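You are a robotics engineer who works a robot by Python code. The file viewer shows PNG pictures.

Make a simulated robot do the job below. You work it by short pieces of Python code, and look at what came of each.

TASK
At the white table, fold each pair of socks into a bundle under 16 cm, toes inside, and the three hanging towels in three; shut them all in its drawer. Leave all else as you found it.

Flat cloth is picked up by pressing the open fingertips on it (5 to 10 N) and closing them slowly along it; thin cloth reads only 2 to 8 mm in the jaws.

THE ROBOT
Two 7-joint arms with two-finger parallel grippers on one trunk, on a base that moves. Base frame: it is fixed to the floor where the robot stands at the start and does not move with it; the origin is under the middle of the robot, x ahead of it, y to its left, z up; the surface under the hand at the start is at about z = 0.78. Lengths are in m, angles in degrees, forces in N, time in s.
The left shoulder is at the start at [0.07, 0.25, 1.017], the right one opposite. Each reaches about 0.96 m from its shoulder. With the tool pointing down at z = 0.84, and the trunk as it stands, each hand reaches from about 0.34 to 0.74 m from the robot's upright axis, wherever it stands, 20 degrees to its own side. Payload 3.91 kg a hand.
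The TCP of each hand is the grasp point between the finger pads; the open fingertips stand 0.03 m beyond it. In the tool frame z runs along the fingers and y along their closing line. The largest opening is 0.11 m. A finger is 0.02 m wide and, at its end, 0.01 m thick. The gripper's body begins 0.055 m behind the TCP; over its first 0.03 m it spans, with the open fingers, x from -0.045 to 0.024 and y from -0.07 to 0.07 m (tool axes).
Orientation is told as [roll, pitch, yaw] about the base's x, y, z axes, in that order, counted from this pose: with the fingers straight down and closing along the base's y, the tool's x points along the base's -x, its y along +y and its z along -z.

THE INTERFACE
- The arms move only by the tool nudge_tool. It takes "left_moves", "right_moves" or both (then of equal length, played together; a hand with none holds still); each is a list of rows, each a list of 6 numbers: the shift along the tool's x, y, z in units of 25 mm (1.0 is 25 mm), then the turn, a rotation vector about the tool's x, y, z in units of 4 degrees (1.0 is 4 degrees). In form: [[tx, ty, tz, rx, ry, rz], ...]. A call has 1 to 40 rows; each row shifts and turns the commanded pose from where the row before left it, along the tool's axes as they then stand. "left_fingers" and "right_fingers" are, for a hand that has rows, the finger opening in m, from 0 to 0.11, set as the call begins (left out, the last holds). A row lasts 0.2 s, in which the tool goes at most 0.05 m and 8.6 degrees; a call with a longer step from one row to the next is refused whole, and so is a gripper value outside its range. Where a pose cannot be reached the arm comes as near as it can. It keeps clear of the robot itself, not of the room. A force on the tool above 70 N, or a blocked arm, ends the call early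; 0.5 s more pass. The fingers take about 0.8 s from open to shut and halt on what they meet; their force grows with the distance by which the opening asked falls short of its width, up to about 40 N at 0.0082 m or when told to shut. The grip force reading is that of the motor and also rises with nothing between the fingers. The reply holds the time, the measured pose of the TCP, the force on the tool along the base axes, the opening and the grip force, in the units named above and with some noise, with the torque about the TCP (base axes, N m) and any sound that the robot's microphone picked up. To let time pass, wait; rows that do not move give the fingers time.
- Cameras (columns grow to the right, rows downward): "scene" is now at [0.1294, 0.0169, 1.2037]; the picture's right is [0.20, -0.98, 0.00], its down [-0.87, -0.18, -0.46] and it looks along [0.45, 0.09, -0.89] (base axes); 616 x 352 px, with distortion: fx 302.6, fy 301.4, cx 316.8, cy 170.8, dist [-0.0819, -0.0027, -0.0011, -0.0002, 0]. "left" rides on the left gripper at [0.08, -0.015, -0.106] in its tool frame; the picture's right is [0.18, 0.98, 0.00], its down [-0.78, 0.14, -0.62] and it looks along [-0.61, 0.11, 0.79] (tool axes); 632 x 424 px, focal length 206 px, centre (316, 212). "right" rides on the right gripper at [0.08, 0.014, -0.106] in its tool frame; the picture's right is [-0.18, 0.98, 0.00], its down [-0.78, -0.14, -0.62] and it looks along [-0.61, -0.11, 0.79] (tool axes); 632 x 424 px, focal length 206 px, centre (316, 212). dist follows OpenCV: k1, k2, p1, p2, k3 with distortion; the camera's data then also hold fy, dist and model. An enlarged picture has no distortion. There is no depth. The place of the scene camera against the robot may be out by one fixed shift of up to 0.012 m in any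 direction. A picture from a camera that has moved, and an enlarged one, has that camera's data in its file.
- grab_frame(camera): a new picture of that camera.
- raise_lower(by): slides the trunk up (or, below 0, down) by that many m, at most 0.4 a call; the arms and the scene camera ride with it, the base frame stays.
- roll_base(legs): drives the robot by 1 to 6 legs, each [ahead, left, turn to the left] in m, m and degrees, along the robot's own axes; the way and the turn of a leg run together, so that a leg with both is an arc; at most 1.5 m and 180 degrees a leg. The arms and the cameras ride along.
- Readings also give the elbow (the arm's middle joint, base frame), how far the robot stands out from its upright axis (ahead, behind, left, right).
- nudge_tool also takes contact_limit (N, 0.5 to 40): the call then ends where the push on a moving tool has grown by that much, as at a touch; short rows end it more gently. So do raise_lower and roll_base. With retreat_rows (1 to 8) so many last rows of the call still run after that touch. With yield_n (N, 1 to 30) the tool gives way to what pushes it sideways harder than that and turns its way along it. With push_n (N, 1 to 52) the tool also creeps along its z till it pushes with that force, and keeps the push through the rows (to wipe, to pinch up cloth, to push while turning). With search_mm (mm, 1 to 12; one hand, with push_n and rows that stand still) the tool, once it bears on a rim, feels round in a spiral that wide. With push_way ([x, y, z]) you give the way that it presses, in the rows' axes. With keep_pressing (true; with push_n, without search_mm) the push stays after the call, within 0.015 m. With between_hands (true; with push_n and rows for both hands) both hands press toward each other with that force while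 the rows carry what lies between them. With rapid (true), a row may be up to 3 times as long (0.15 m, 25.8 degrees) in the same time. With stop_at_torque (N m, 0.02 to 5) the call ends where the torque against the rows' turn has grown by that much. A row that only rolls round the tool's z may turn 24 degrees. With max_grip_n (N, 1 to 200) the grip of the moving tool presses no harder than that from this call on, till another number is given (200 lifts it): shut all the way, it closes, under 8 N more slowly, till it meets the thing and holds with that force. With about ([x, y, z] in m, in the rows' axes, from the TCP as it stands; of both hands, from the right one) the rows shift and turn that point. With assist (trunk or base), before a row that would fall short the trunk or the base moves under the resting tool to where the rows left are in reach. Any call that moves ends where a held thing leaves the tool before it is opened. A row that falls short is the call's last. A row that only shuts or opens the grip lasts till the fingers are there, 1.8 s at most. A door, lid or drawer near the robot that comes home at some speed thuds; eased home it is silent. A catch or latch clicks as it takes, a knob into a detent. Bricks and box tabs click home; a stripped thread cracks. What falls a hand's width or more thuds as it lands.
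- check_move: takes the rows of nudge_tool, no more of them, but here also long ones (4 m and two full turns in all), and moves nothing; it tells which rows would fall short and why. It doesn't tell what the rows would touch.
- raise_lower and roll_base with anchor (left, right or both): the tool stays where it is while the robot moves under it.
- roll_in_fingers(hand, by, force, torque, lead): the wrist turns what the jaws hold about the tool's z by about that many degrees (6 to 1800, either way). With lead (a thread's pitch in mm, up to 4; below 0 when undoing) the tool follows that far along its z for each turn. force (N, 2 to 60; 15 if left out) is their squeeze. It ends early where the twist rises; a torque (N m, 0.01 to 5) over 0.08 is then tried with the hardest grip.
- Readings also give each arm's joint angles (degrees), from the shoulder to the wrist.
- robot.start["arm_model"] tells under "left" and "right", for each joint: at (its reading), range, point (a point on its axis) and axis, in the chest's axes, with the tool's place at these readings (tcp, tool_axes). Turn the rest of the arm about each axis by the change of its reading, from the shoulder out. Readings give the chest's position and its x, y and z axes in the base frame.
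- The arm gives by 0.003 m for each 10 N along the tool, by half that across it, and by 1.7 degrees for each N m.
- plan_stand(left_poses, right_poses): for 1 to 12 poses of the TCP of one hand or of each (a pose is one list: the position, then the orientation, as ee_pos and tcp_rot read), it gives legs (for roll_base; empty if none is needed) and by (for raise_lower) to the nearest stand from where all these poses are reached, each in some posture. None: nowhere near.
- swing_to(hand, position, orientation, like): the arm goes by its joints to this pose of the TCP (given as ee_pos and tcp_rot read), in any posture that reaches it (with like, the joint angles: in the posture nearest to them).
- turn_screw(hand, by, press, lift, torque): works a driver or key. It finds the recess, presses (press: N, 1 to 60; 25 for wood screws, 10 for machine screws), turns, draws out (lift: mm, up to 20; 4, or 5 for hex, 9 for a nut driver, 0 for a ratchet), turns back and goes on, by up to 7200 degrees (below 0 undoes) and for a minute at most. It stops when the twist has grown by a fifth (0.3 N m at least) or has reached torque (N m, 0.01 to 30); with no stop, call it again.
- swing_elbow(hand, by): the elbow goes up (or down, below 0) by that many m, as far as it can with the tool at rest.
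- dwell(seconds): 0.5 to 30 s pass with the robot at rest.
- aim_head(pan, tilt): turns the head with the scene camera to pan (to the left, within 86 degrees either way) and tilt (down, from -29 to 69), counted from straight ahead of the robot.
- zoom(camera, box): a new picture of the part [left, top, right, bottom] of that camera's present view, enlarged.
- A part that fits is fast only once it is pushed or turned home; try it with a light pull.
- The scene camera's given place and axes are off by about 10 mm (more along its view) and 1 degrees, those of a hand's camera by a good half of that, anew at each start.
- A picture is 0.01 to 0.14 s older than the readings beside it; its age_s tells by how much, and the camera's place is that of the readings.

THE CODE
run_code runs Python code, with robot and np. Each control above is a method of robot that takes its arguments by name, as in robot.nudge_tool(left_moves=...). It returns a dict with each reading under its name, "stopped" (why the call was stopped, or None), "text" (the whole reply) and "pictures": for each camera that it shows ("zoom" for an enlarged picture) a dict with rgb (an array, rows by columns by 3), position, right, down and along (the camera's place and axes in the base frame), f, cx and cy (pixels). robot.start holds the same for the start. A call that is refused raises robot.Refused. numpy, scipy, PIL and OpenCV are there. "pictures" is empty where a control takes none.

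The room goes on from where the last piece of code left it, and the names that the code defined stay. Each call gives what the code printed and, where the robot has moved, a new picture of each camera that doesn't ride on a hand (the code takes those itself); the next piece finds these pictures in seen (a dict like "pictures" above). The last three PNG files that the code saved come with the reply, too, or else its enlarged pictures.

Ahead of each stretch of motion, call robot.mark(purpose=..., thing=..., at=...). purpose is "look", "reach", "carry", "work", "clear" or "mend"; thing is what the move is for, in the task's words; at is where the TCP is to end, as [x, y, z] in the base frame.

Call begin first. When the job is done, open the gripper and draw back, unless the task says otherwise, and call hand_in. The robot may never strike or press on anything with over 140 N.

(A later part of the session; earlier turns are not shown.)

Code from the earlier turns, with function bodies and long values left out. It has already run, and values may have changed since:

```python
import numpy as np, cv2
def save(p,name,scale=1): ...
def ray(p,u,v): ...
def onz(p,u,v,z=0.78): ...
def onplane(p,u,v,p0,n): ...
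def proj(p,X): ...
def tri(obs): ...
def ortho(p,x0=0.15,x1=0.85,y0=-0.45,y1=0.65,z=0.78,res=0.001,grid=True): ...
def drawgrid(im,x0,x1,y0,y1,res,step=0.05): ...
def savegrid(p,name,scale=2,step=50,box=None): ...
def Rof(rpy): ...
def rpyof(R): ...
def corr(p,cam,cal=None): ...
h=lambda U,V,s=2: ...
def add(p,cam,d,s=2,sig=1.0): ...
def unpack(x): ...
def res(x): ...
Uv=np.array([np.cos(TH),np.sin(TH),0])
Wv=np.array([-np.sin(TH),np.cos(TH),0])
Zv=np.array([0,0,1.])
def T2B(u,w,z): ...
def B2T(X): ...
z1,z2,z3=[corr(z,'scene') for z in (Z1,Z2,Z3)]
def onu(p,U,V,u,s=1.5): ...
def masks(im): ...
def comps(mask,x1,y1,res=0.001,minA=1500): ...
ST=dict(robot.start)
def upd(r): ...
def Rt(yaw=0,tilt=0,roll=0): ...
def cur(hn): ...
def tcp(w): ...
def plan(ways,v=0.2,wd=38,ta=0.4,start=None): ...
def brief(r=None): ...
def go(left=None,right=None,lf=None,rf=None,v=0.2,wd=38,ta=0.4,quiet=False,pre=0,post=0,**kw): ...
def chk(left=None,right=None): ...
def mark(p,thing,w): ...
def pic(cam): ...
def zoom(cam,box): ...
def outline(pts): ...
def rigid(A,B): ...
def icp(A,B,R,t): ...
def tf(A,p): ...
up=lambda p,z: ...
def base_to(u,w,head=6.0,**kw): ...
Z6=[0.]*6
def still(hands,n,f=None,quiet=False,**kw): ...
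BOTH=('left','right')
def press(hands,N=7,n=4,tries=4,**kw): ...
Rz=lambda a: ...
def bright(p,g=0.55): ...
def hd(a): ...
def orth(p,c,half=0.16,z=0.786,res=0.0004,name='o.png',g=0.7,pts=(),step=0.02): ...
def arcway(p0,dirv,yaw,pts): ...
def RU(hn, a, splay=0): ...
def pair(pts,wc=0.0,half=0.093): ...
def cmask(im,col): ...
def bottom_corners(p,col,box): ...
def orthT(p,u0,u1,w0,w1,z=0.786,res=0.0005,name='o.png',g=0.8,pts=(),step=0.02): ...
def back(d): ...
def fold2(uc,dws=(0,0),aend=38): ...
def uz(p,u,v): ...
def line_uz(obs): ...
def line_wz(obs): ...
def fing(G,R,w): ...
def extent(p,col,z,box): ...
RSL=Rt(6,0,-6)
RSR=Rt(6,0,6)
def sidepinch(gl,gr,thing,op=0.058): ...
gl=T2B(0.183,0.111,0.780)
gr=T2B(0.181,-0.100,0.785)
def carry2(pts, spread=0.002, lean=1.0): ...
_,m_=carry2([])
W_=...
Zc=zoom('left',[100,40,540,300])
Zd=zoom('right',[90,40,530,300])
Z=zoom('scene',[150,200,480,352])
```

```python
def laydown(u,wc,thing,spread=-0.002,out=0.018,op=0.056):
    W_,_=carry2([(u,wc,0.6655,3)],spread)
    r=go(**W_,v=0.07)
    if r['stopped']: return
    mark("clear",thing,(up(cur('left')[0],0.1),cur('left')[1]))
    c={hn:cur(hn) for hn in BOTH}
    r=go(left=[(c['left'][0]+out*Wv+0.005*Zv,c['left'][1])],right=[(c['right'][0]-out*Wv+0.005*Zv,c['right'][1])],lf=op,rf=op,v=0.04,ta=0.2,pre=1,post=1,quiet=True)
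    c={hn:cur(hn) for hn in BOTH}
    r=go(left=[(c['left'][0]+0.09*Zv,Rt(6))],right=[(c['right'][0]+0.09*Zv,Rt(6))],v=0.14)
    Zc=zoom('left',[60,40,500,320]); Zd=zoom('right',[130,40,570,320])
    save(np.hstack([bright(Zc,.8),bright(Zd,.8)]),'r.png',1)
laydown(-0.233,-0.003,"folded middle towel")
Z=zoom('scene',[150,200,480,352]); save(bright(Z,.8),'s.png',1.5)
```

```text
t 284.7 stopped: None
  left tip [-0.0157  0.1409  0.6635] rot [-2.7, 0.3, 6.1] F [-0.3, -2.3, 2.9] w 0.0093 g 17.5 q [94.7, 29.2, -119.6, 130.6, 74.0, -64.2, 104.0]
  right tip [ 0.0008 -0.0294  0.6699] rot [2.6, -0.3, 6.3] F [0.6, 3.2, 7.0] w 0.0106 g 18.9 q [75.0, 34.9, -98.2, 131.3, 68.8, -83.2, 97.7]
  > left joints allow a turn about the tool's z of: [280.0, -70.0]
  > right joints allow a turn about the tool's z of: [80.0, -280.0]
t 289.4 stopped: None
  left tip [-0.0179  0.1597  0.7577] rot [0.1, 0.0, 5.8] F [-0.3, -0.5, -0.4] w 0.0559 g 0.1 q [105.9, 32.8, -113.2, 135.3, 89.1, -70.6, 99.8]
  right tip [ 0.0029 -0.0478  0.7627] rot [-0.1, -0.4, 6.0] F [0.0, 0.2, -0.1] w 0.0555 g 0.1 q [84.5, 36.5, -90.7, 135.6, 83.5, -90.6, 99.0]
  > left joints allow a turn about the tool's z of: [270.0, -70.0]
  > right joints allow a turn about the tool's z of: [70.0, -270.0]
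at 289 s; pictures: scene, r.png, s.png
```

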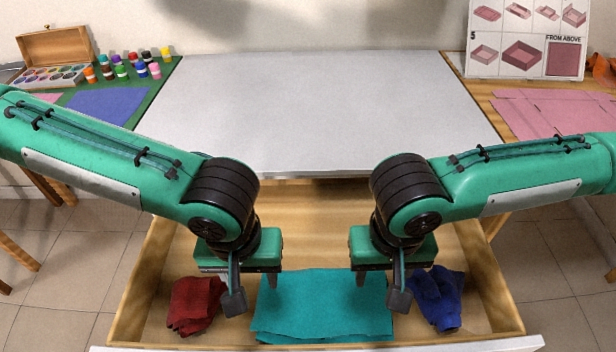

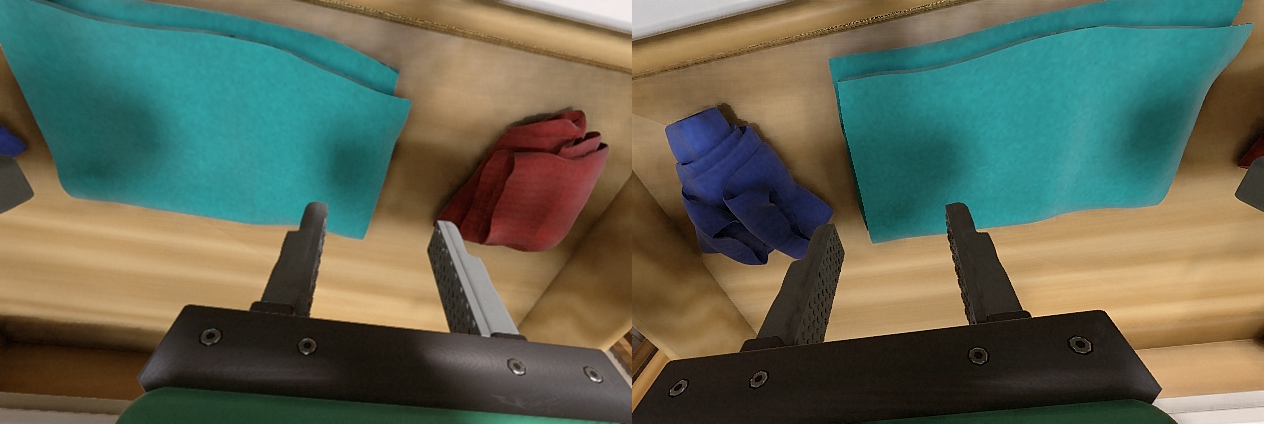

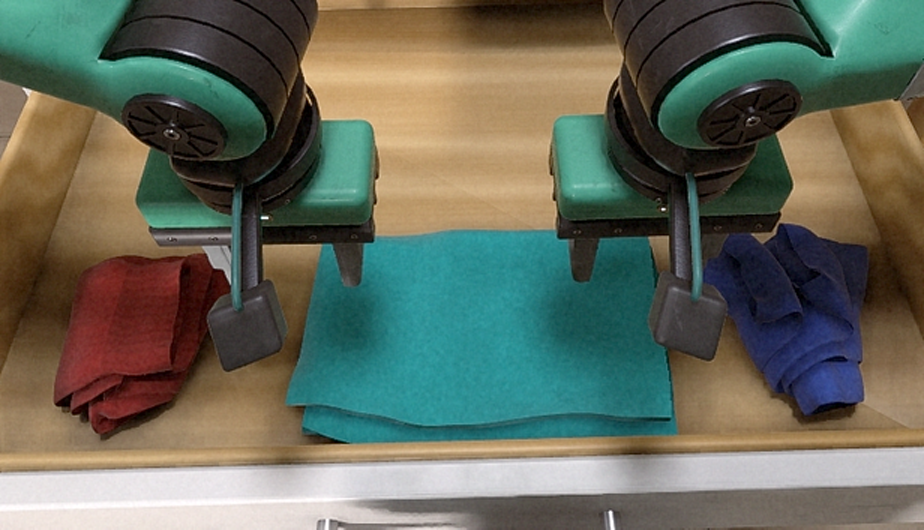

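```python
def toward_hem(su,sw,wc,thing):
    bx,by,bh=ST['robot x, y, heading']; b=B2T([bx,by,0]); d=np.array([su-b[0],sw-b[1]])
    cl,cr=B2T(cur('left')[0]),B2T(cur('right')[0]); ue=0.41-d[0]; we=wc-d[1]
    yl,yr=rpyof(cur('left')[1])[2],rpyof(cur('right')[1])[2]
    def mix(c,s,f): return c[0]+(ue-c[0])*f, c[1]+(we+s*0.10-c[1])*f
    wl=[(T2B(*mix(cl,1,0.10),0.835),Rt(-12,0,3)),(T2B(*mix(cl,1,0.45),0.92),Rt(-58,0,35)),(T2B(*mix(cl,1,0.8),0.965),RU('left',92,3)),(T2B(ue,we+0.095,1.0),RU('left',128))]
    wr=[(T2B(*mix(cr,-1,0.10),0.838),Rt(24,0,-3)),(T2B(*mix(cr,-1,0.45),0.92),Rt(70,0,-35)),(T2B(*mix(cr,-1,0.8),0.965),RU('right',92,3)),(T2B(ue,we-0.095,1.0),RU('right',128))]
    return wl,wr
wl,wr=toward_hem(-0.43,0.23,0.293,"left towel")
rr_=chk(wl,wr)
if 'every row is in reach' in rr_['text']:
    mark("reach","left towel",(T2B(0.485,0.39,1.065),RU('left',128)))
    r=go(left=wl,right=wr,lf=0.07,rf=0.07,wd=40)
    if not r['stopped']:
        r=base_to(-0.43,0.23)
        r=upd(robot.aim_head(pan=0,tilt=31)); brief(r)
        ZT2=zoom('scene',[180,0,390,120]); save(ZT2,'z1.png',1.5)
        pl=pic('left');pr=pic('right'); save(pl,'l.png',1.5); save(pr,'r.png',1.5)
```

```text
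every row is in reach
t 294.8 stopped: None
  left tip [0.4454 0.2603 1.0018] rot [128.2, 0.0, -83.9] F [-0.2, -0.3, 0.3] w 0.0698 g 0.0 q [96.7, 23.4, -124.6, 79.5, -39.0, -83.1, 47.4]
  right tip [0.466  0.0722 0.9977] rot [-127.9, 0.0, 96.1] F [2.6, 2.6, 0.7] w 0.0696 g 0.0 q [95.3, 8.7, -124.1, 71.3, -31.6, -85.6, 43.3]
  > left joints allow a turn about the tool's z of: [230.0, -140.0]
  > right joints allow a turn about the tool's z of: [140.0, -230.0]
base [-0.4351  0.232 ] 6.4 None
t 298.2 stopped: None
  left tip [0.5845 0.515  1.0011] rot [128.2, 0.0, -83.6] F [-0.3, -0.5, 0.2] w 0.0698 g 0.1 q [96.7, 23.5, -124.6, 79.5, -39.0, -83.1, 47.3]
  right tip [0.6065 0.3268 0.998 ] rot [-127.8, -0.1, 96.3] F [2.3, 2.6, 0.7] w 0.0696 g 0.0 q [95.2, 8.6, -124.0, 71.2, -31.5, -85.5, 43.3]
at 298 s; pictures: scene, z1.png, l.png, r.png
```

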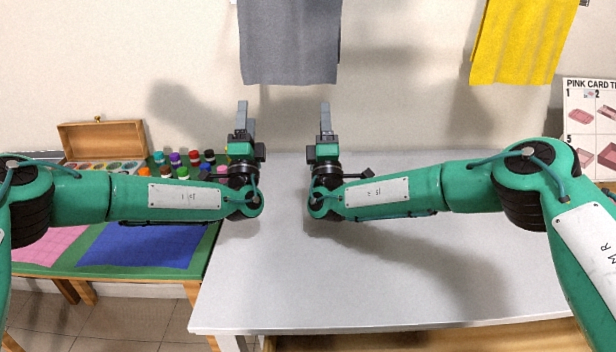

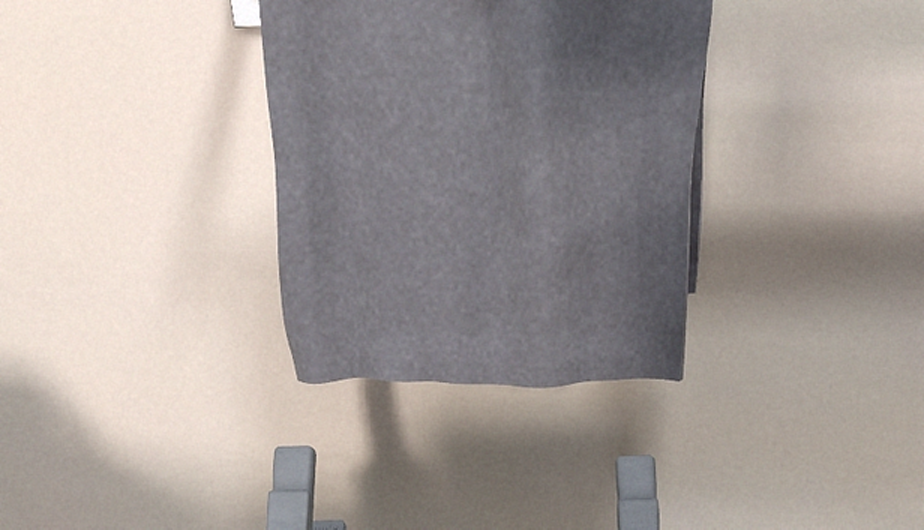

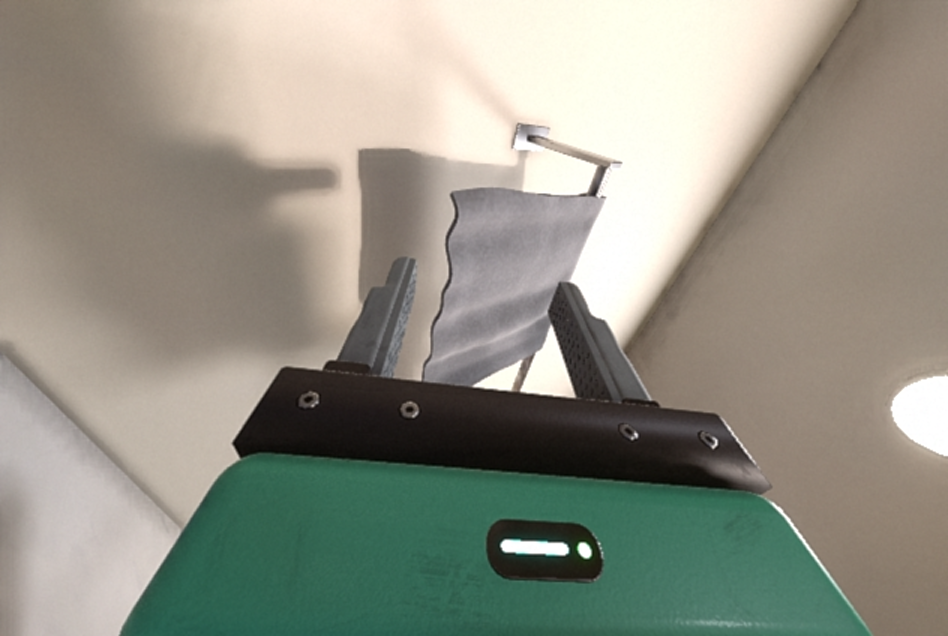

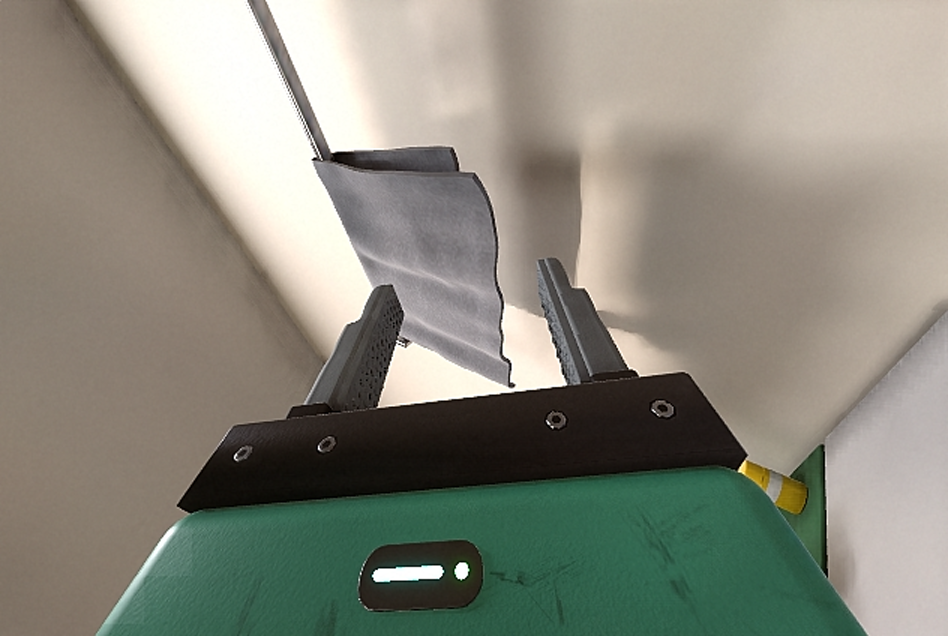

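```python
res_={}
for nm,obs in (('L',[(ZT2,299,382),(z1,358,476),(pl,450,193),(pr,512,387)]),('R',[(ZT2,683,380),(z1,697,482),(pr,475,173)]),('BackR',[(ZT2,695,293),(pr,453,147)])):
    Xw,e=tri([(o[0],*h(o[1],o[2],1.5)) for o in obs]); res_[nm]=B2T(Xw); print(nm,B2T(Xw),np.round(e,4))
print(B2T(cur('left')[0]),B2T(cur('right')[0]))
for nm,p,qs in(('L',pl,[(450,193),(455,210),(448,238),(450,270)]),('R',pr,[(475,173),(487,195),(494,220),(497,255)])):
    print(nm,[B2T(onz(p,*h(*q,1.5),res_[nm][2])).round(3) for q in qs])
```

```text
L [0.4888 0.4058 1.0428] [0.0018 0.0055 0.005  0.0097]
R [0.4757 0.173  1.0406] [0.0016 0.0037 0.0051]
BackR [0.5096 0.1622 1.0843] [0.0036 0.0036]
[0.4042 0.3921 1.0011] [0.4063 0.2026 0.998 ]
L [array([0.496, 0.407, 1.043]), array([0.487, 0.398, 1.043]), array([0.492, 0.374, 1.043]), array([0.484, 0.35 , 1.043])]
R [array([0.477, 0.168, 1.041]), array([0.486, 0.185, 1.041]), array([0.489, 0.204, 1.041]), array([0.486, 0.231, 1.041])]
at 298 s; pictures: none, as the robot has not moved
```

```python
def takehem(gl,gr,thing):
    off=-0.025*Uv-0.028*Zv
    r=go(left=[(gl+off,RU('left',128)),(gl,RU('left',128))],right=[(gr+off,RU('right',128)),(gr,RU('right',128))],v=0.11,quiet=True)
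    if r['stopped']: return
    Za=zoom('left',[200,90,440,260]); Zb=zoom('right',[200,90,440,260])
    mark("work",thing,(gl,RU('left',128)))
    r=still(BOTH,5,f=0.0,max_grip_n=20)
    Zc=zoom('left',[200,90,440,260]); Zd=zoom('right',[200,90,440,260])
    save(np.vstack([np.hstack([Za['rgb'],Zb['rgb']]),np.hstack([Zc['rgb'],Zd['rgb']])]),'r.png',1)
gl=T2B(0.492,0.385,1.070); gr=T2B(0.489,0.193,1.069)
rr_=chk([(gl,RU('left',128))],[(gr,RU('right',128))])
if 'every row is in reach' in rr_['text']: takehem(gl,gr,"left towel")
```

```text
every row is in reach
t 304.7 stopped: None
  left tip [0.672  0.5172 1.0701] rot [127.9, 0.0, -84.2] F [-0.2, -0.7, 0.1] w 0.0032 g 21.7 q [97.9, 16.3, -121.3, 59.1, -37.3, -67.5, 53.0]
  right tip [0.6886 0.3256 1.0684] rot [-128.0, 0.1, 95.9] F [2.2, 2.7, 0.6] w 0.0032 g 21.0 q [96.8, 3.8, -122.2, 51.6, -30.1, -69.8, 48.4]
  > left joints allow a turn about the tool's z of: [230.0, -130.0]
  > right joints allow a turn about the tool's z of: [130.0, -230.0]
at 305 s; pictures: scene, r.png
```

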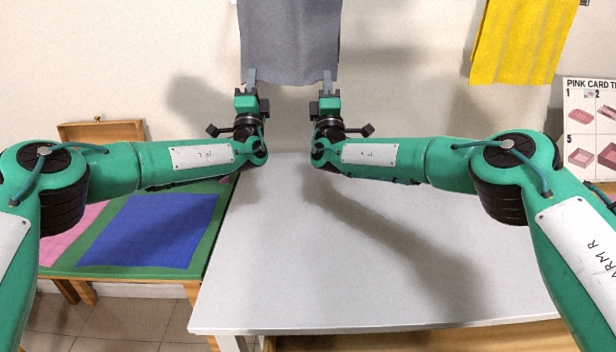

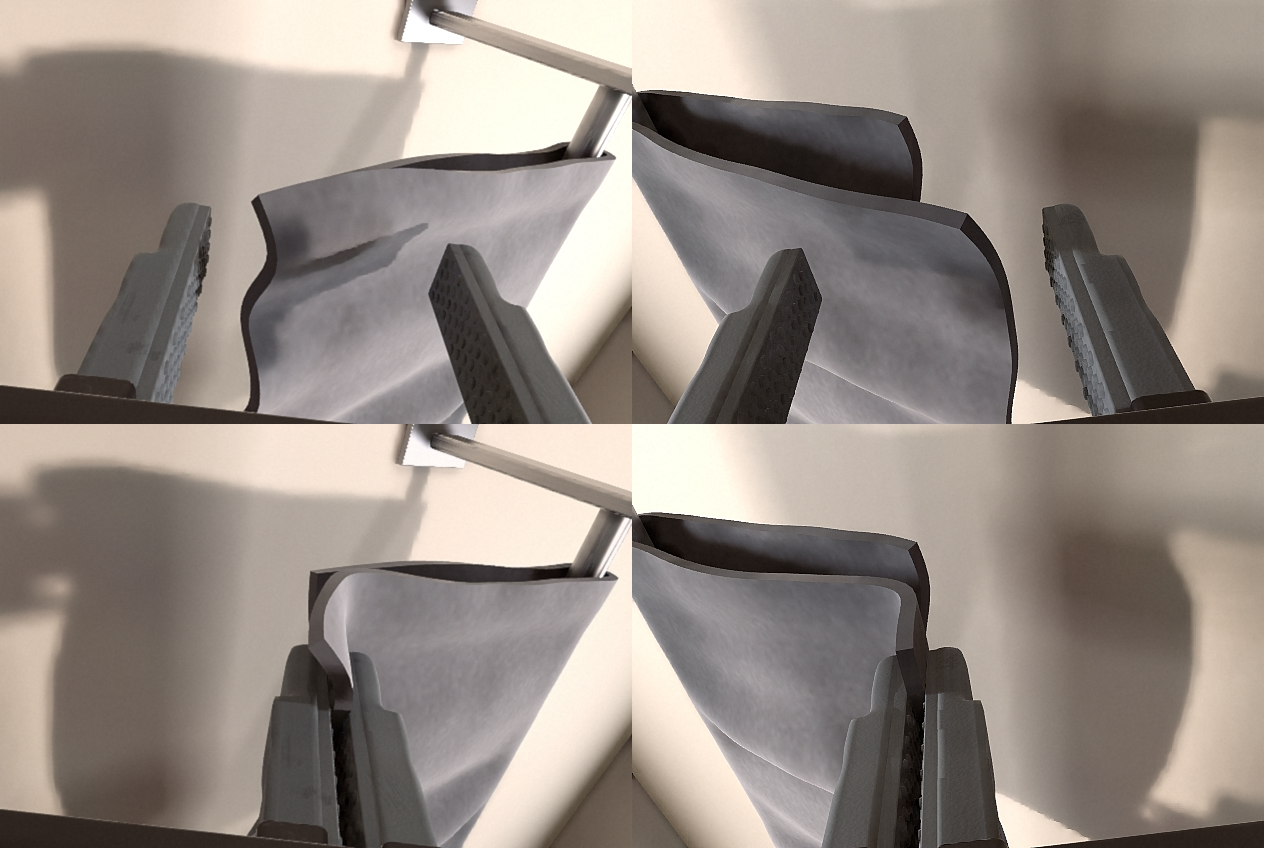

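```python
def pairw(pts,half):
    return dict(left=[(T2B(u,wc+half,z),RU('left',a)) for u,wc,z,a in pts],right=[(T2B(u,wc-half,z),RU('right',a)) for u,wc,z,a in pts])
W_=pairw([(0.443,0.289,1.088,122),(0.36,0.287,1.12,108),(0.26,0.278,1.19,85),(0.15,0.262,1.26,62)],0.098)
chk(**W_)
mark("carry","left towel",W_['left'][-1])
r=go(**W_,v=0.14,wd=30)
PS=pic('scene'); save(PS,'s.png',2)
```

```text
every row is in reach
t 309.2 stopped: None
  left tip [0.3349 0.4545 1.2596] rot [62.3, -0.2, -83.9] F [-0.1, -0.6, -0.5] w 0.0031 g 21.1 q [149.6, 34.9, -104.8, 108.0, 82.5, -75.0, -15.6]
  right tip [0.3559 0.2607 1.2601] rot [-62.1, -0.1, 96.2] F [1.3, 2.2, 0.4] w 0.0032 g 21.5 q [140.7, 28.6, -93.7, 104.5, 77.8, -83.6, -13.0]
  > left joints allow a turn about the tool's z of: [150.0, -190.0]
  > right joints allow a turn about the tool's z of: [190.0, -160.0]
at 310 s; pictures: scene, s.png
```

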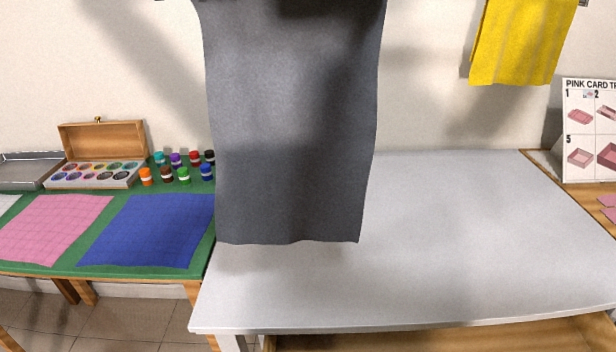

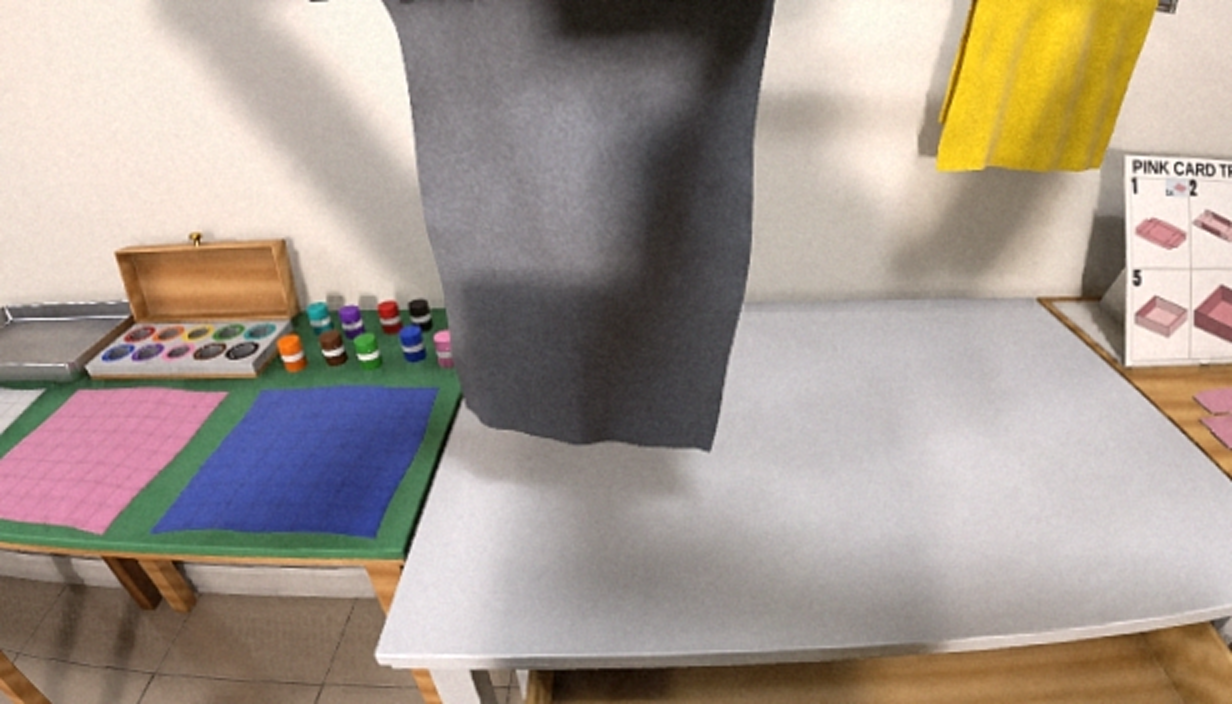

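```python
upd(robot.dwell(seconds=3))
W_=pairw([(0.30,0.246,1.245,52),(0.37,0.24,1.215,44),(0.35,0.24,1.18,38),(0.21,0.24,1.045,18),(0.082,0.24,0.93,2)],0.098)
chk(**W_)
r=go(**W_,v=0.13,wd=30,ta=0.8)
pl=pic('left');pr=pic('right'); save(np.hstack([bright(pl,.8),bright(pr,.8)]),'r.png',1)
save(np.hstack([orthT(p,0.0,0.42,0.07,0.41,name=None,res=0.0007) for p in(pl,pr,zoom('scene',[210,160,400,290]))]),'o.png')
print(B2T(cur('left')[0]),B2T(cur('right')[0]))
```

```text
every row is in reach
t 323.1 stopped: None
  left tip [0.2681 0.4285 0.9301] rot [1.8, 0.1, -84.1] F [0.1, -2.4, -0.8] w 0.0031 g 20.4 q [122.3, 32.2, -108.2, 109.5, 113.7, -81.1, -19.0]
  right tip [0.2889 0.2328 0.9298] rot [-2.1, 0.0, 96.1] F [-0.3, 1.9, 0.1] w 0.0032 g 21.3 q [113.7, 31.9, -97.7, 108.9, 108.4, -87.8, -14.5]
  > left joints allow a turn about the tool's z of: [160.0, -210.0]
  > right joints allow a turn about the tool's z of: [210.0, -160.0]
[0.0805 0.3392 0.9301] [0.0807 0.1423 0.9298]
at 324 s; pictures: scene, r.png, o.png
```

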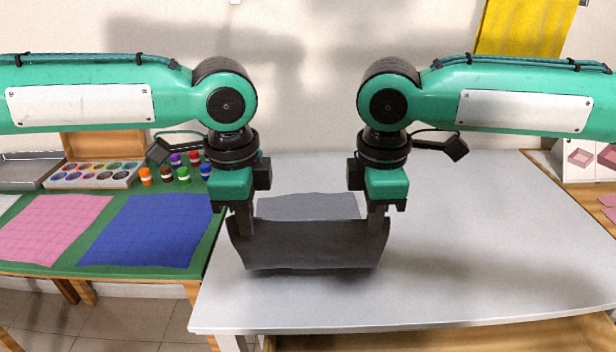

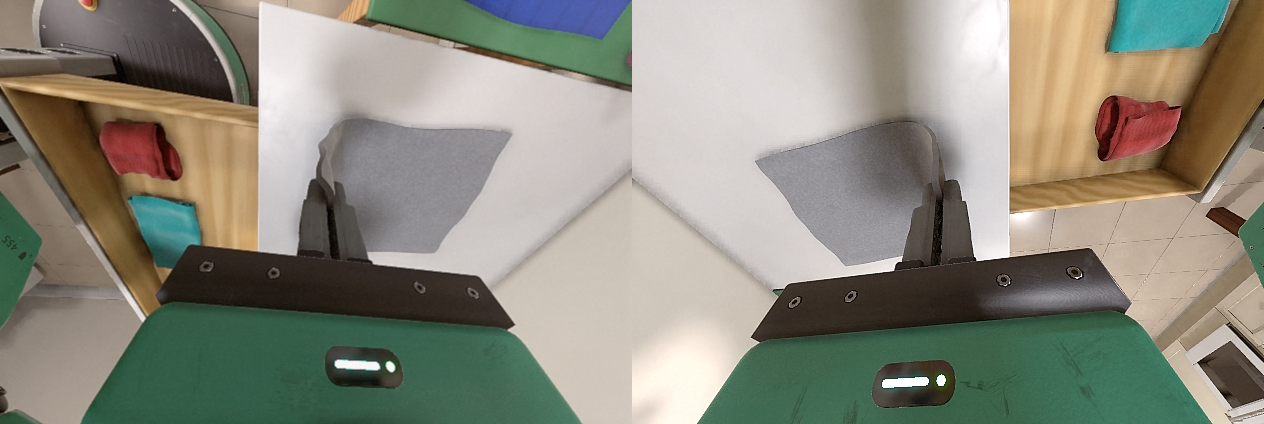

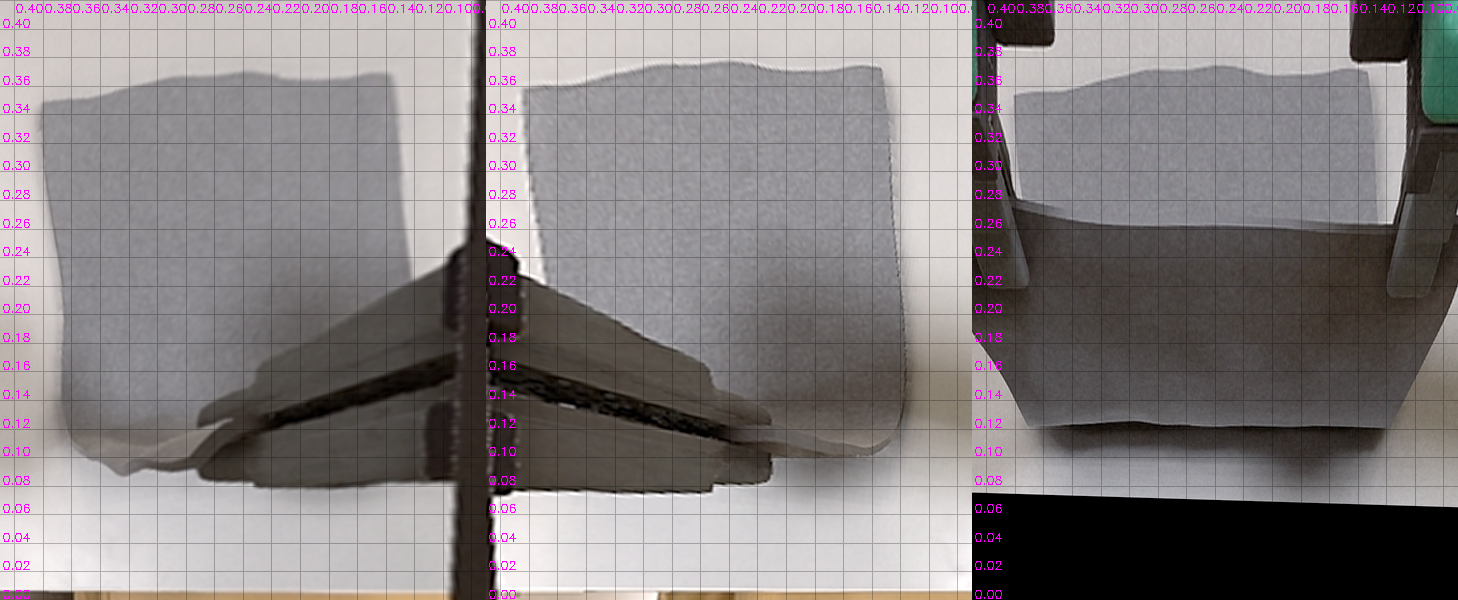

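```python
def fold1(du,wc,thing,half=0.0975,skew=0.0):
    pts=[(0.080,0.905,-2),(0.102,0.892,-9),(0.143,0.864,-20),(0.182,0.826,-31),(0.198,0.803,-36)]
    w0=(B2T(cur('left')[0])[1]+B2T(cur('right')[0])[1])/2
    W_={hn:[(T2B(u+du+s*skew*i/4,w0+(wc-w0)*i/4+s*half,z),RU(hn,a)) for i,(u,z,a) in enumerate(pts)] for hn,s in(('left',1),('right',-1))}
    if 'every row is in reach' not in chk(**W_)['text']: return False
    mark("work",thing,W_['left'][-1])
    r=go(**W_,v=0.10,wd=30); return not r['stopped']
def tofar(gl,gr,thing):
    mark("clear",thing,back(0.03)['left'])
    still(BOTH,2,f=0.02,quiet=True)
    b_=back(0.028)
    mark("reach",thing,(gl,RU('left',-3)))
    r=go(left=[(b_['left'][0]+0.004*Uv,b_['left'][1]),(gl-0.06*Uv+0.055*Zv,RU('left',-20)),(up(gl,0.02),RU('left',-3))],
         right=[(b_['right'][0]+0.004*Uv,b_['right'][1]),(gr-0.06*Uv+0.055*Zv,RU('right',-20)),(up(gr,0.02),RU('right',-3))],v=0.15)
gl=T2B(0.352-0.019,0.354,0.781); gr=T2B(0.372-0.019,0.158,0.785)
if fold1(-0.006,0.244,"left towel",skew=-0.004):
    tofar(gl,gr,"left towel")
Z=zoom('scene',[205,160,405,310]); pl=pic('left');pr=pic('right')
save(np.hstack([bright(pl,.8),bright(pr,.8)]),'r.png',1)
pp=[B2T(gl),B2T(gr)]
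save(np.hstack([orthT(p,0.04,0.42,0.07,0.41,name=None,res=0.0007,z=0.787,pts=pp) for p in(pl,pr,Z)]),'o.png')
```

```text
every row is in reach
t 327.0 stopped: None
  left tip [0.375  0.4427 0.8034] rot [-35.9, 0.1, -83.9] F [-0.5, -0.9, 0.2] w 0.0031 g 20.8 q [97.5, 14.0, -111.9, 57.9, 130.1, -104.7, -49.0]
  right tip [0.402  0.2487 0.803 ] rot [36.1, -0.1, 95.8] F [-0.5, -0.6, 0.3] w 0.0032 g 21.2 q [93.0, 12.0, -102.8, 54.1, 123.7, -108.6, -46.4]
  > left joints allow a turn about the tool's z of: [120.0, -230.0]
  > right joints allow a turn about the tool's z of: [230.0, -120.0]
t 329.9 stopped: None
  left tip [0.5178 0.4712 0.8009] rot [-3.1, 0.2, -83.8] F [-0.3, -0.6, 0.0] w 0.0201 g 0.0 q [100.4, 11.0, -114.6, 49.0, 114.2, -82.8, -56.3]
  right tip [0.5586 0.2781 0.805 ] rot [3.2, 0.3, 96.2] F [-0.2, -0.1, 0.2] w 0.0202 g 0.1 q [95.6, 2.5, -105.4, 35.0, 106.9, -88.6, -59.0]
  > left joints allow a turn about the tool's z of: [110.0, -230.0]
  > right joints allow a turn about the tool's z of: [230.0, -110.0]
at 330 s; pictures: scene, r.png, o.png
```

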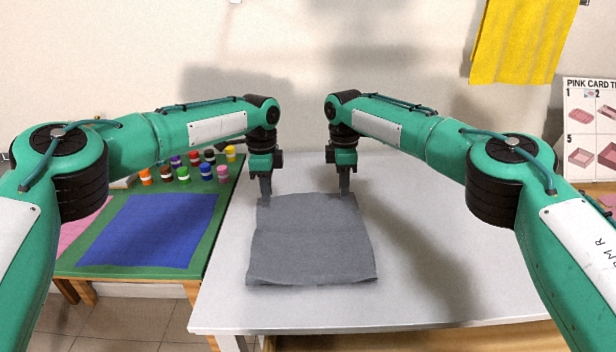

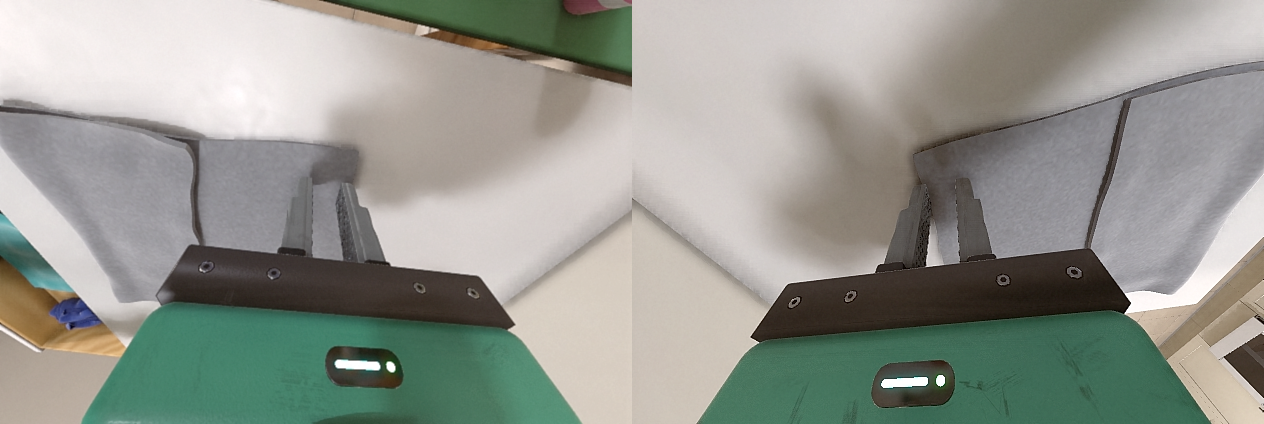

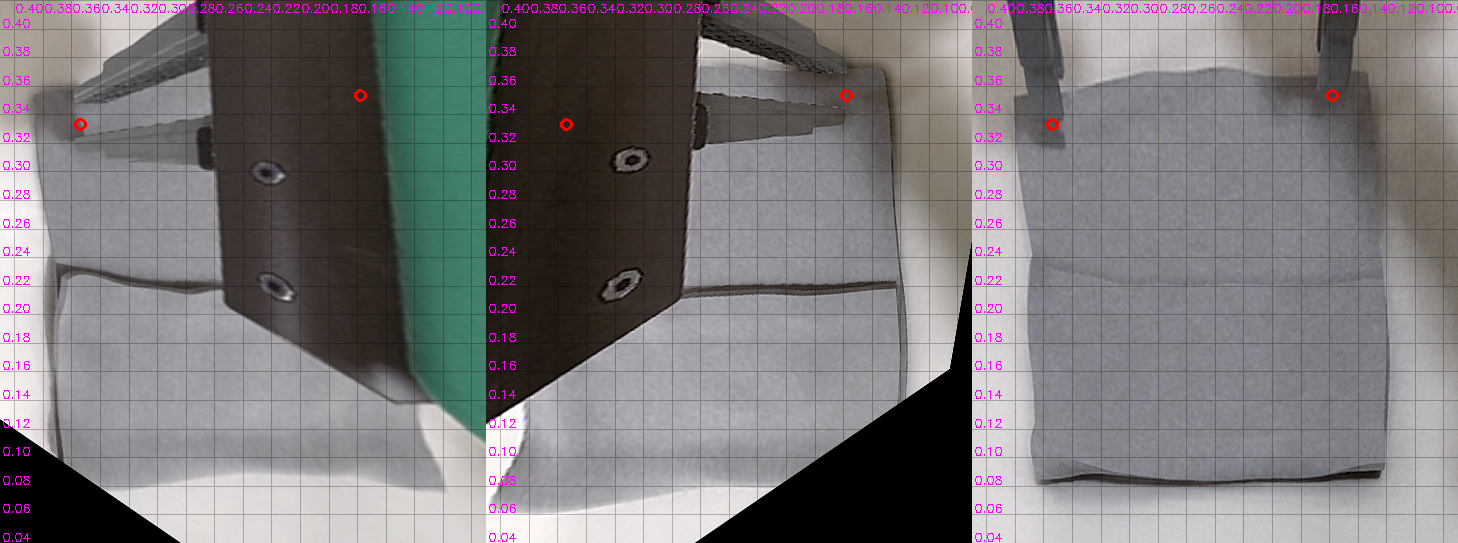

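```python
def farpinch(gl,gr,thing):
    mark("work",thing,(gl,RU('left',-3)))
    r=go(left=[(up(gl,0.004),RU('left',-3))],right=[(up(gr,0.005),RU('right',-3))],lf=0.044,rf=0.044,v=0.05,quiet=True)
    ok=press(BOTH)
    Za=zoom('left',[220,110,440,250]); Zb=zoom('right',[190,110,410,250])
    if ok: r=still(BOTH,5,f=0.0,push_n=7,max_grip_n=20)
    Zc=zoom('left',[220,110,440,250]); Zd=zoom('right',[190,110,410,250])
    save(np.vstack([np.hstack([Za['rgb'],Zb['rgb']]),np.hstack([Zc['rgb'],Zd['rgb']])]),'r.png',1)
gl=T2B(0.337,0.355,0.780); gr=T2B(0.354,0.158,0.785)
farpinch(gl,gr,"left towel")
Z=zoom('scene',[205,160,405,310]); orthT(Z,0.04,0.42,0.07,0.41,z=0.789,pts=[B2T(cur(k)[0]) for k in BOTH]);
```

```text
t 332.0 stopped: None
  left tip [0.5212 0.4695 0.7824] rot [-2.9, -0.4, -84.3] F [-1.6, -0.3, 7.2] w 0.044 g 0.1 q [98.3, 10.5, -114.0, 47.4, 113.3, -81.6, -57.6]
  right tip [0.5582 0.2766 0.786 ] rot [3.2, -0.2, 96.1] F [1.9, -0.4, 6.6] w 0.0441 g 0.1 q [93.8, 2.7, -105.0, 34.7, 106.1, -87.2, -59.3]
  > left joints allow a turn about the tool's z of: [110.0, -240.0]
  > right joints allow a turn about the tool's z of: [230.0, -110.0]
t 335.2 stopped: None
  left tip [0.521  0.4692 0.7823] rot [-2.8, -0.2, -84.0] F [-1.0, -2.0, 6.8] w 0.0045 g 21.4 q [98.3, 10.5, -113.8, 47.6, 113.0, -81.6, -57.0]
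  right tip [0.5581 0.2773 0.787 ] rot [2.9, -0.1, 96.1] F [-0.4, 0.6, 7.2] w 0.0046 g 20.8 q [93.9, 2.8, -104.7, 35.1, 105.6, -87.1, -58.9]
  > left joints allow a turn about the tool's z of: [110.0, -240.0]
  > right joints allow a turn about the tool's z of: [230.0, -110.0]
at 335 s; pictures: scene, r.png, o.png
```

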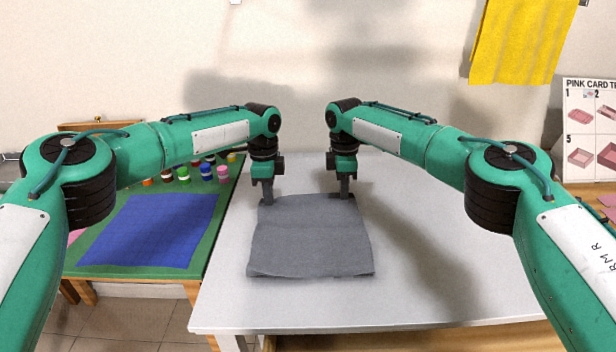

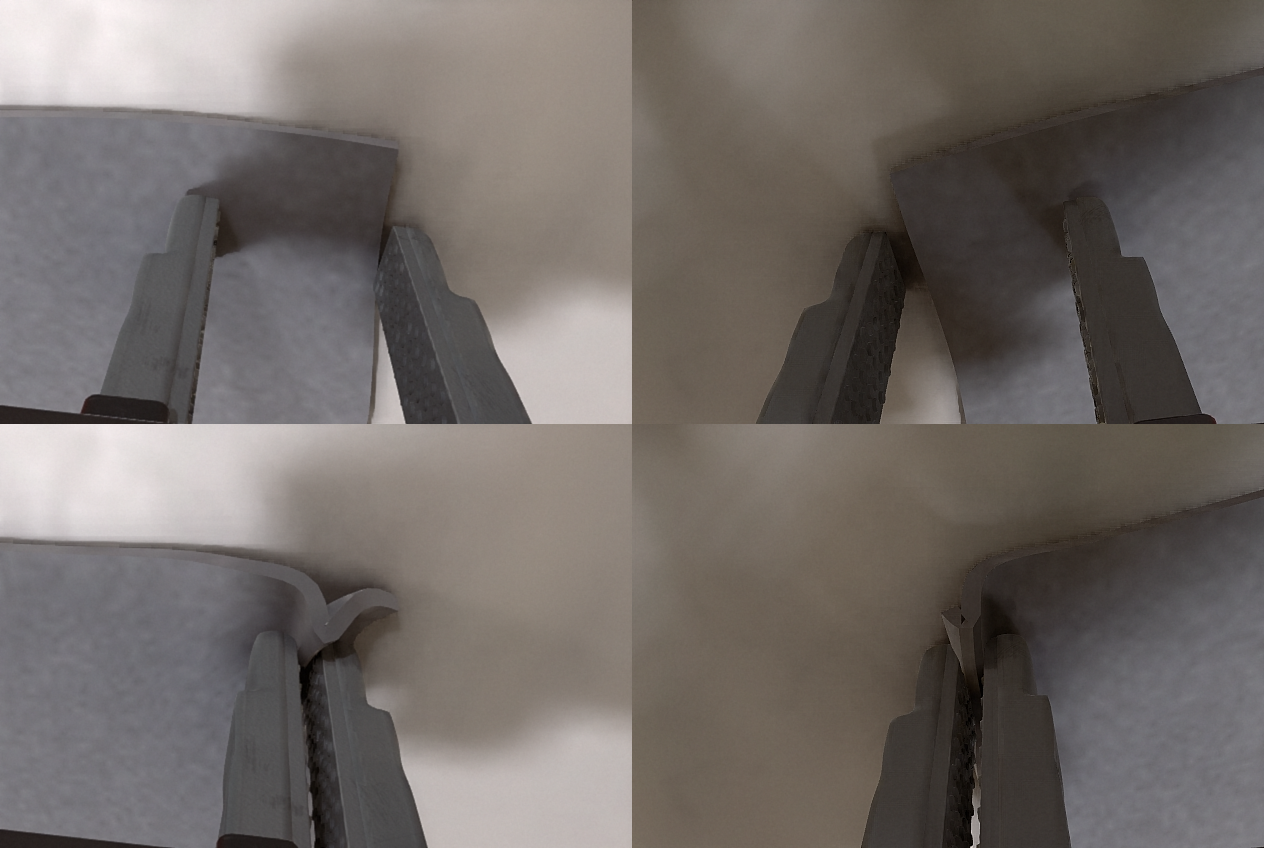

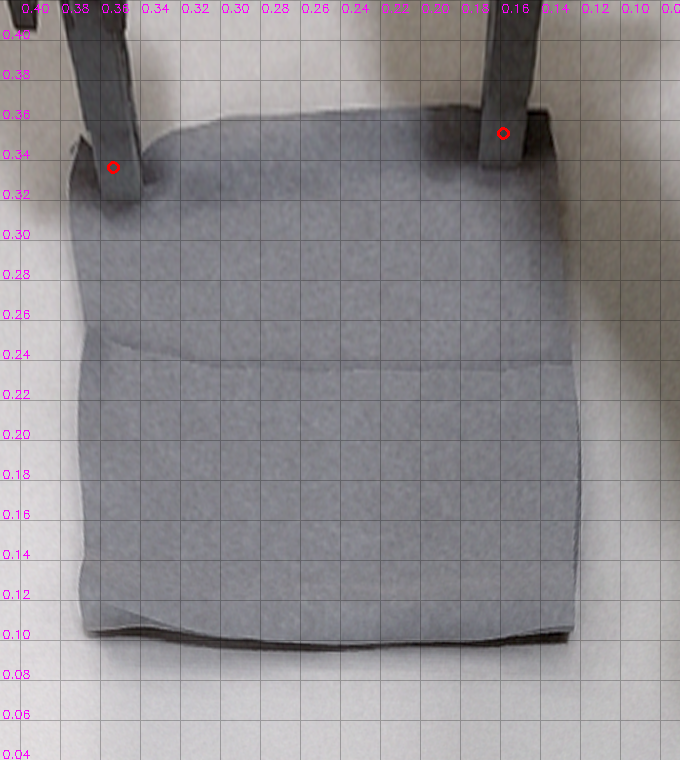

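```python
def finish_fold(uc,dws,wc,thing):
    W_=fold2(uc,dws)
    if 'every row is in reach' not in chk(**W_)['text']: return
    mark("work",thing,W_['left'][-1])
    r=go(**W_,v=0.11,wd=30)
    if r['stopped']: return
    Zc=zoom('left',[160,80,480,280]); Zd=zoom('right',[150,80,470,280])
    save(np.hstack([bright(Zc,.8),bright(Zd,.8)]),'l.png',1)
    mark("clear",thing,back(0.04)['left'])
    still(BOTH,3,f=0.024,quiet=True)
    b_=back(0.04); um=uc-0.068
    r=go(left=[b_['left']],right=[b_['right']],v=0.15,quiet=True)
    mark("reach","folded "+thing,(T2B(um,wc+0.104,0.785),RSL))
    r=go(left=[(T2B(um-0.03,wc+0.106,0.85),Rt(-45,0,12)),(T2B(um,wc+0.106,0.825),RSL)],right=[(T2B(um-0.03,wc-0.106,0.853),Rt(57,0,-12)),(T2B(um,wc-0.106,0.828),RSR)],lf=0.058,rf=0.058,wd=40)
finish_fold(0.242,(-0.008,-0.010),0.247,"left towel")
pl=pic('left');pr=pic('right'); Z=zoom('scene',[205,190,405,320]); save(bright(Z,.8),'s.png',1.5)
save(np.hstack([orthT(p,0.06,0.30,0.08,0.41,name=None,res=0.0005,z=0.792) for p in(pl,pr)]),'o.png')
```

```text
every row is in reach
t 338.9 stopped: None
  left tip [0.3471 0.4435 0.8017] rot [37.6, -0.1, -84.1] F [-0.1, -3.5, 0.1] w 0.0042 g 20.4 q [115.6, 29.0, -125.7, 121.3, 55.9, -62.3, 14.3]
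  right tip [0.3506 0.245  0.805 ] rot [-37.9, -0.3, 95.7] F [0.8, 4.2, 0.2] w 0.0043 g 19.9 q [108.4, 28.8, -116.1, 122.6, 54.5, -71.7, 14.2]
  > left joints allow a turn about the tool's z of: [200.0, -250.0]
  > right joints allow a turn about the tool's z of: [240.0, -210.0]
t 344.9 stopped: None
  left tip [0.3594 0.4528 0.8255] rot [-5.8, 0.0, 5.8] F [-0.4, -0.8, -0.1] w 0.0582 g 0.0 q [112.7, 30.1, -117.2, 95.8, 111.7, -68.6, 56.9]
  right tip [0.3817 0.2417 0.8279] rot [5.8, 0.0, 6.2] F [-0.2, 0.3, 0.0] w 0.0583 g 0.1 q [104.3, 29.6, -104.9, 94.5, 104.4, -76.3, 61.9]
  > left joints allow a turn about the tool's z of: [230.0, -130.0]
  > right joints allow a turn about the tool's z of: [130.0, -230.0]
at 345 s; pictures: scene, l.png, s.png, o.png
```

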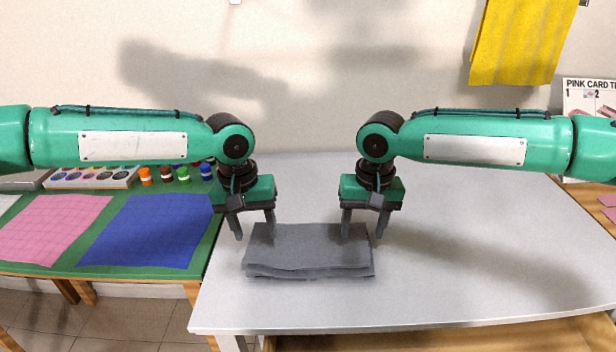

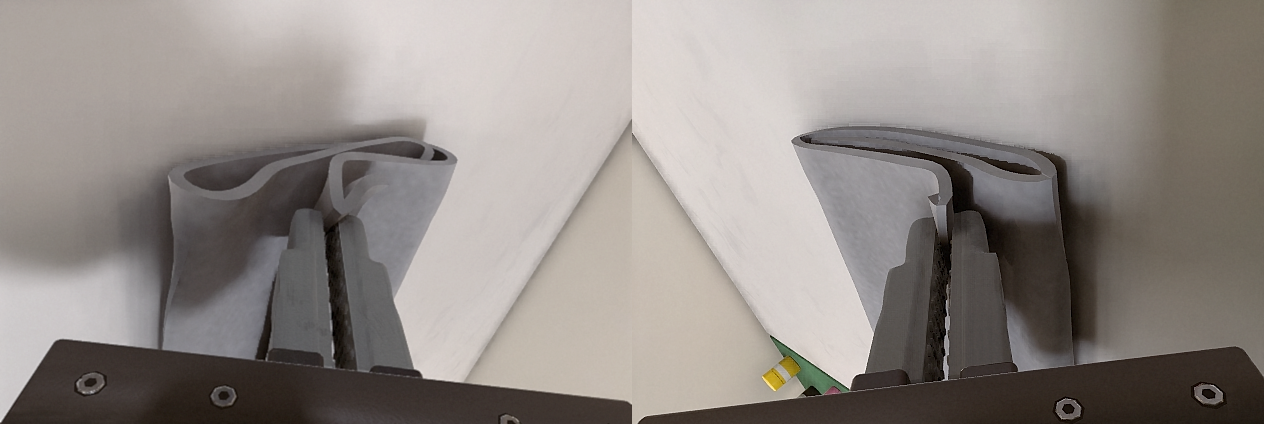

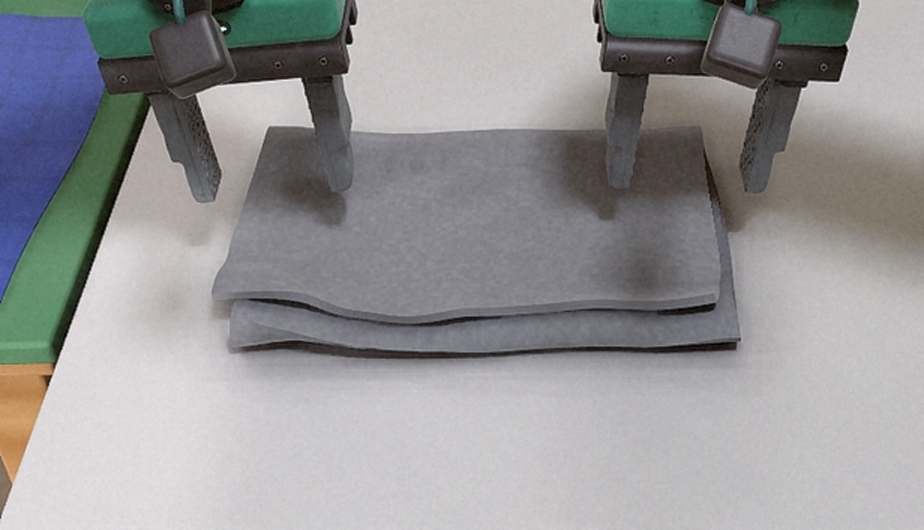

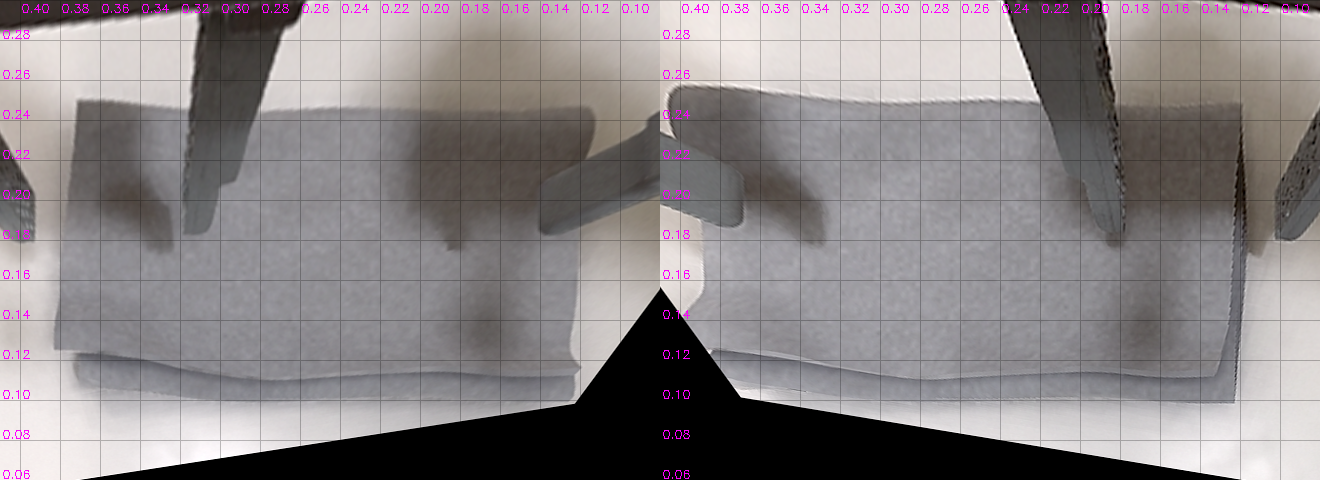

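```python
def sidepinch(gl,gr,thing):
    mark("work",thing,(gl,RSL))
    r=go(left=[(up(gl,0.009),RSL)],right=[(up(gr,0.010),RSR)],v=0.08,quiet=True)
    if not press(BOTH,n=3): return
    Za=zoom('left',[200,90,460,260]); Zb=zoom('right',[170,90,430,260])
    def inward(hn,d,n):
        R=cur(hn)[1]; v=R.T@(Wv*(-d if hn=='left' else d))/0.025/n
        return [[float(v[0]),float(v[1]),float(v[2]),0,0,0]]*n
    r=upd(robot.nudge_tool(left_moves=inward('left',0.022,7)+[Z6]*5,right_moves=inward('right',0.022,7)+[Z6]*5,left_fingers=0.0,right_fingers=0.0,push_n=7,max_grip_n=20)); brief(r)
    Zc=zoom('left',[200,90,460,260]); Zd=zoom('right',[170,90,430,260])
    save(np.vstack([np.hstack([bright(Za,.8),bright(Zb,.8)]),np.hstack([bright(Zc,.8),bright(Zd,.8)])]),'r.png',1)
gl=T2B(0.176,0.352,0.780); gr=T2B(0.174,0.143,0.785)
sidepinch(gl,gr,"folded left towel")
Z=zoom('scene',[205,190,405,320]); save(bright(Z,.8),'s.png',1.5)
```

```text
t 348.2 stopped: None
  left tip [0.362  0.4503 0.7842] rot [-6.4, -0.1, 6.2] F [-0.5, 0.7, 5.7] w 0.0581 g 0.0 q [108.6, 29.8, -117.9, 95.3, 108.5, -65.2, 57.8]
  right tip [0.381  0.2435 0.7899] rot [6.3, -0.1, 5.8] F [0.3, -1.2, 6.1] w 0.0582 g 0.0 q [100.8, 29.4, -105.8, 94.7, 101.3, -73.3, 62.8]
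  > left joints allow a turn about the tool's z of: [230.0, -130.0]
  > right joints allow a turn about the tool's z of: [110.0, -230.0]
t 351.2 stopped: None
  left tip [0.3653 0.4281 0.7867] rot [-6.3, -0.3, 6.2] F [1.1, 0.5, 8.0] w 0.0138 g 17.0 q [108.1, 27.1, -116.8, 94.2, 108.5, -65.5, 59.6]
  right tip [0.3794 0.2648 0.7944] rot [6.1, 0.0, 5.7] F [0.2, -0.8, 9.1] w 0.0123 g 18.6 q [100.6, 26.7, -104.8, 93.2, 101.6, -74.0, 64.2]
  > left joints allow a turn about the tool's z of: [230.0, -130.0]
  > right joints allow a turn about the tool's z of: [110.0, -230.0]
at 351 s; pictures: scene, r.png, s.png
```

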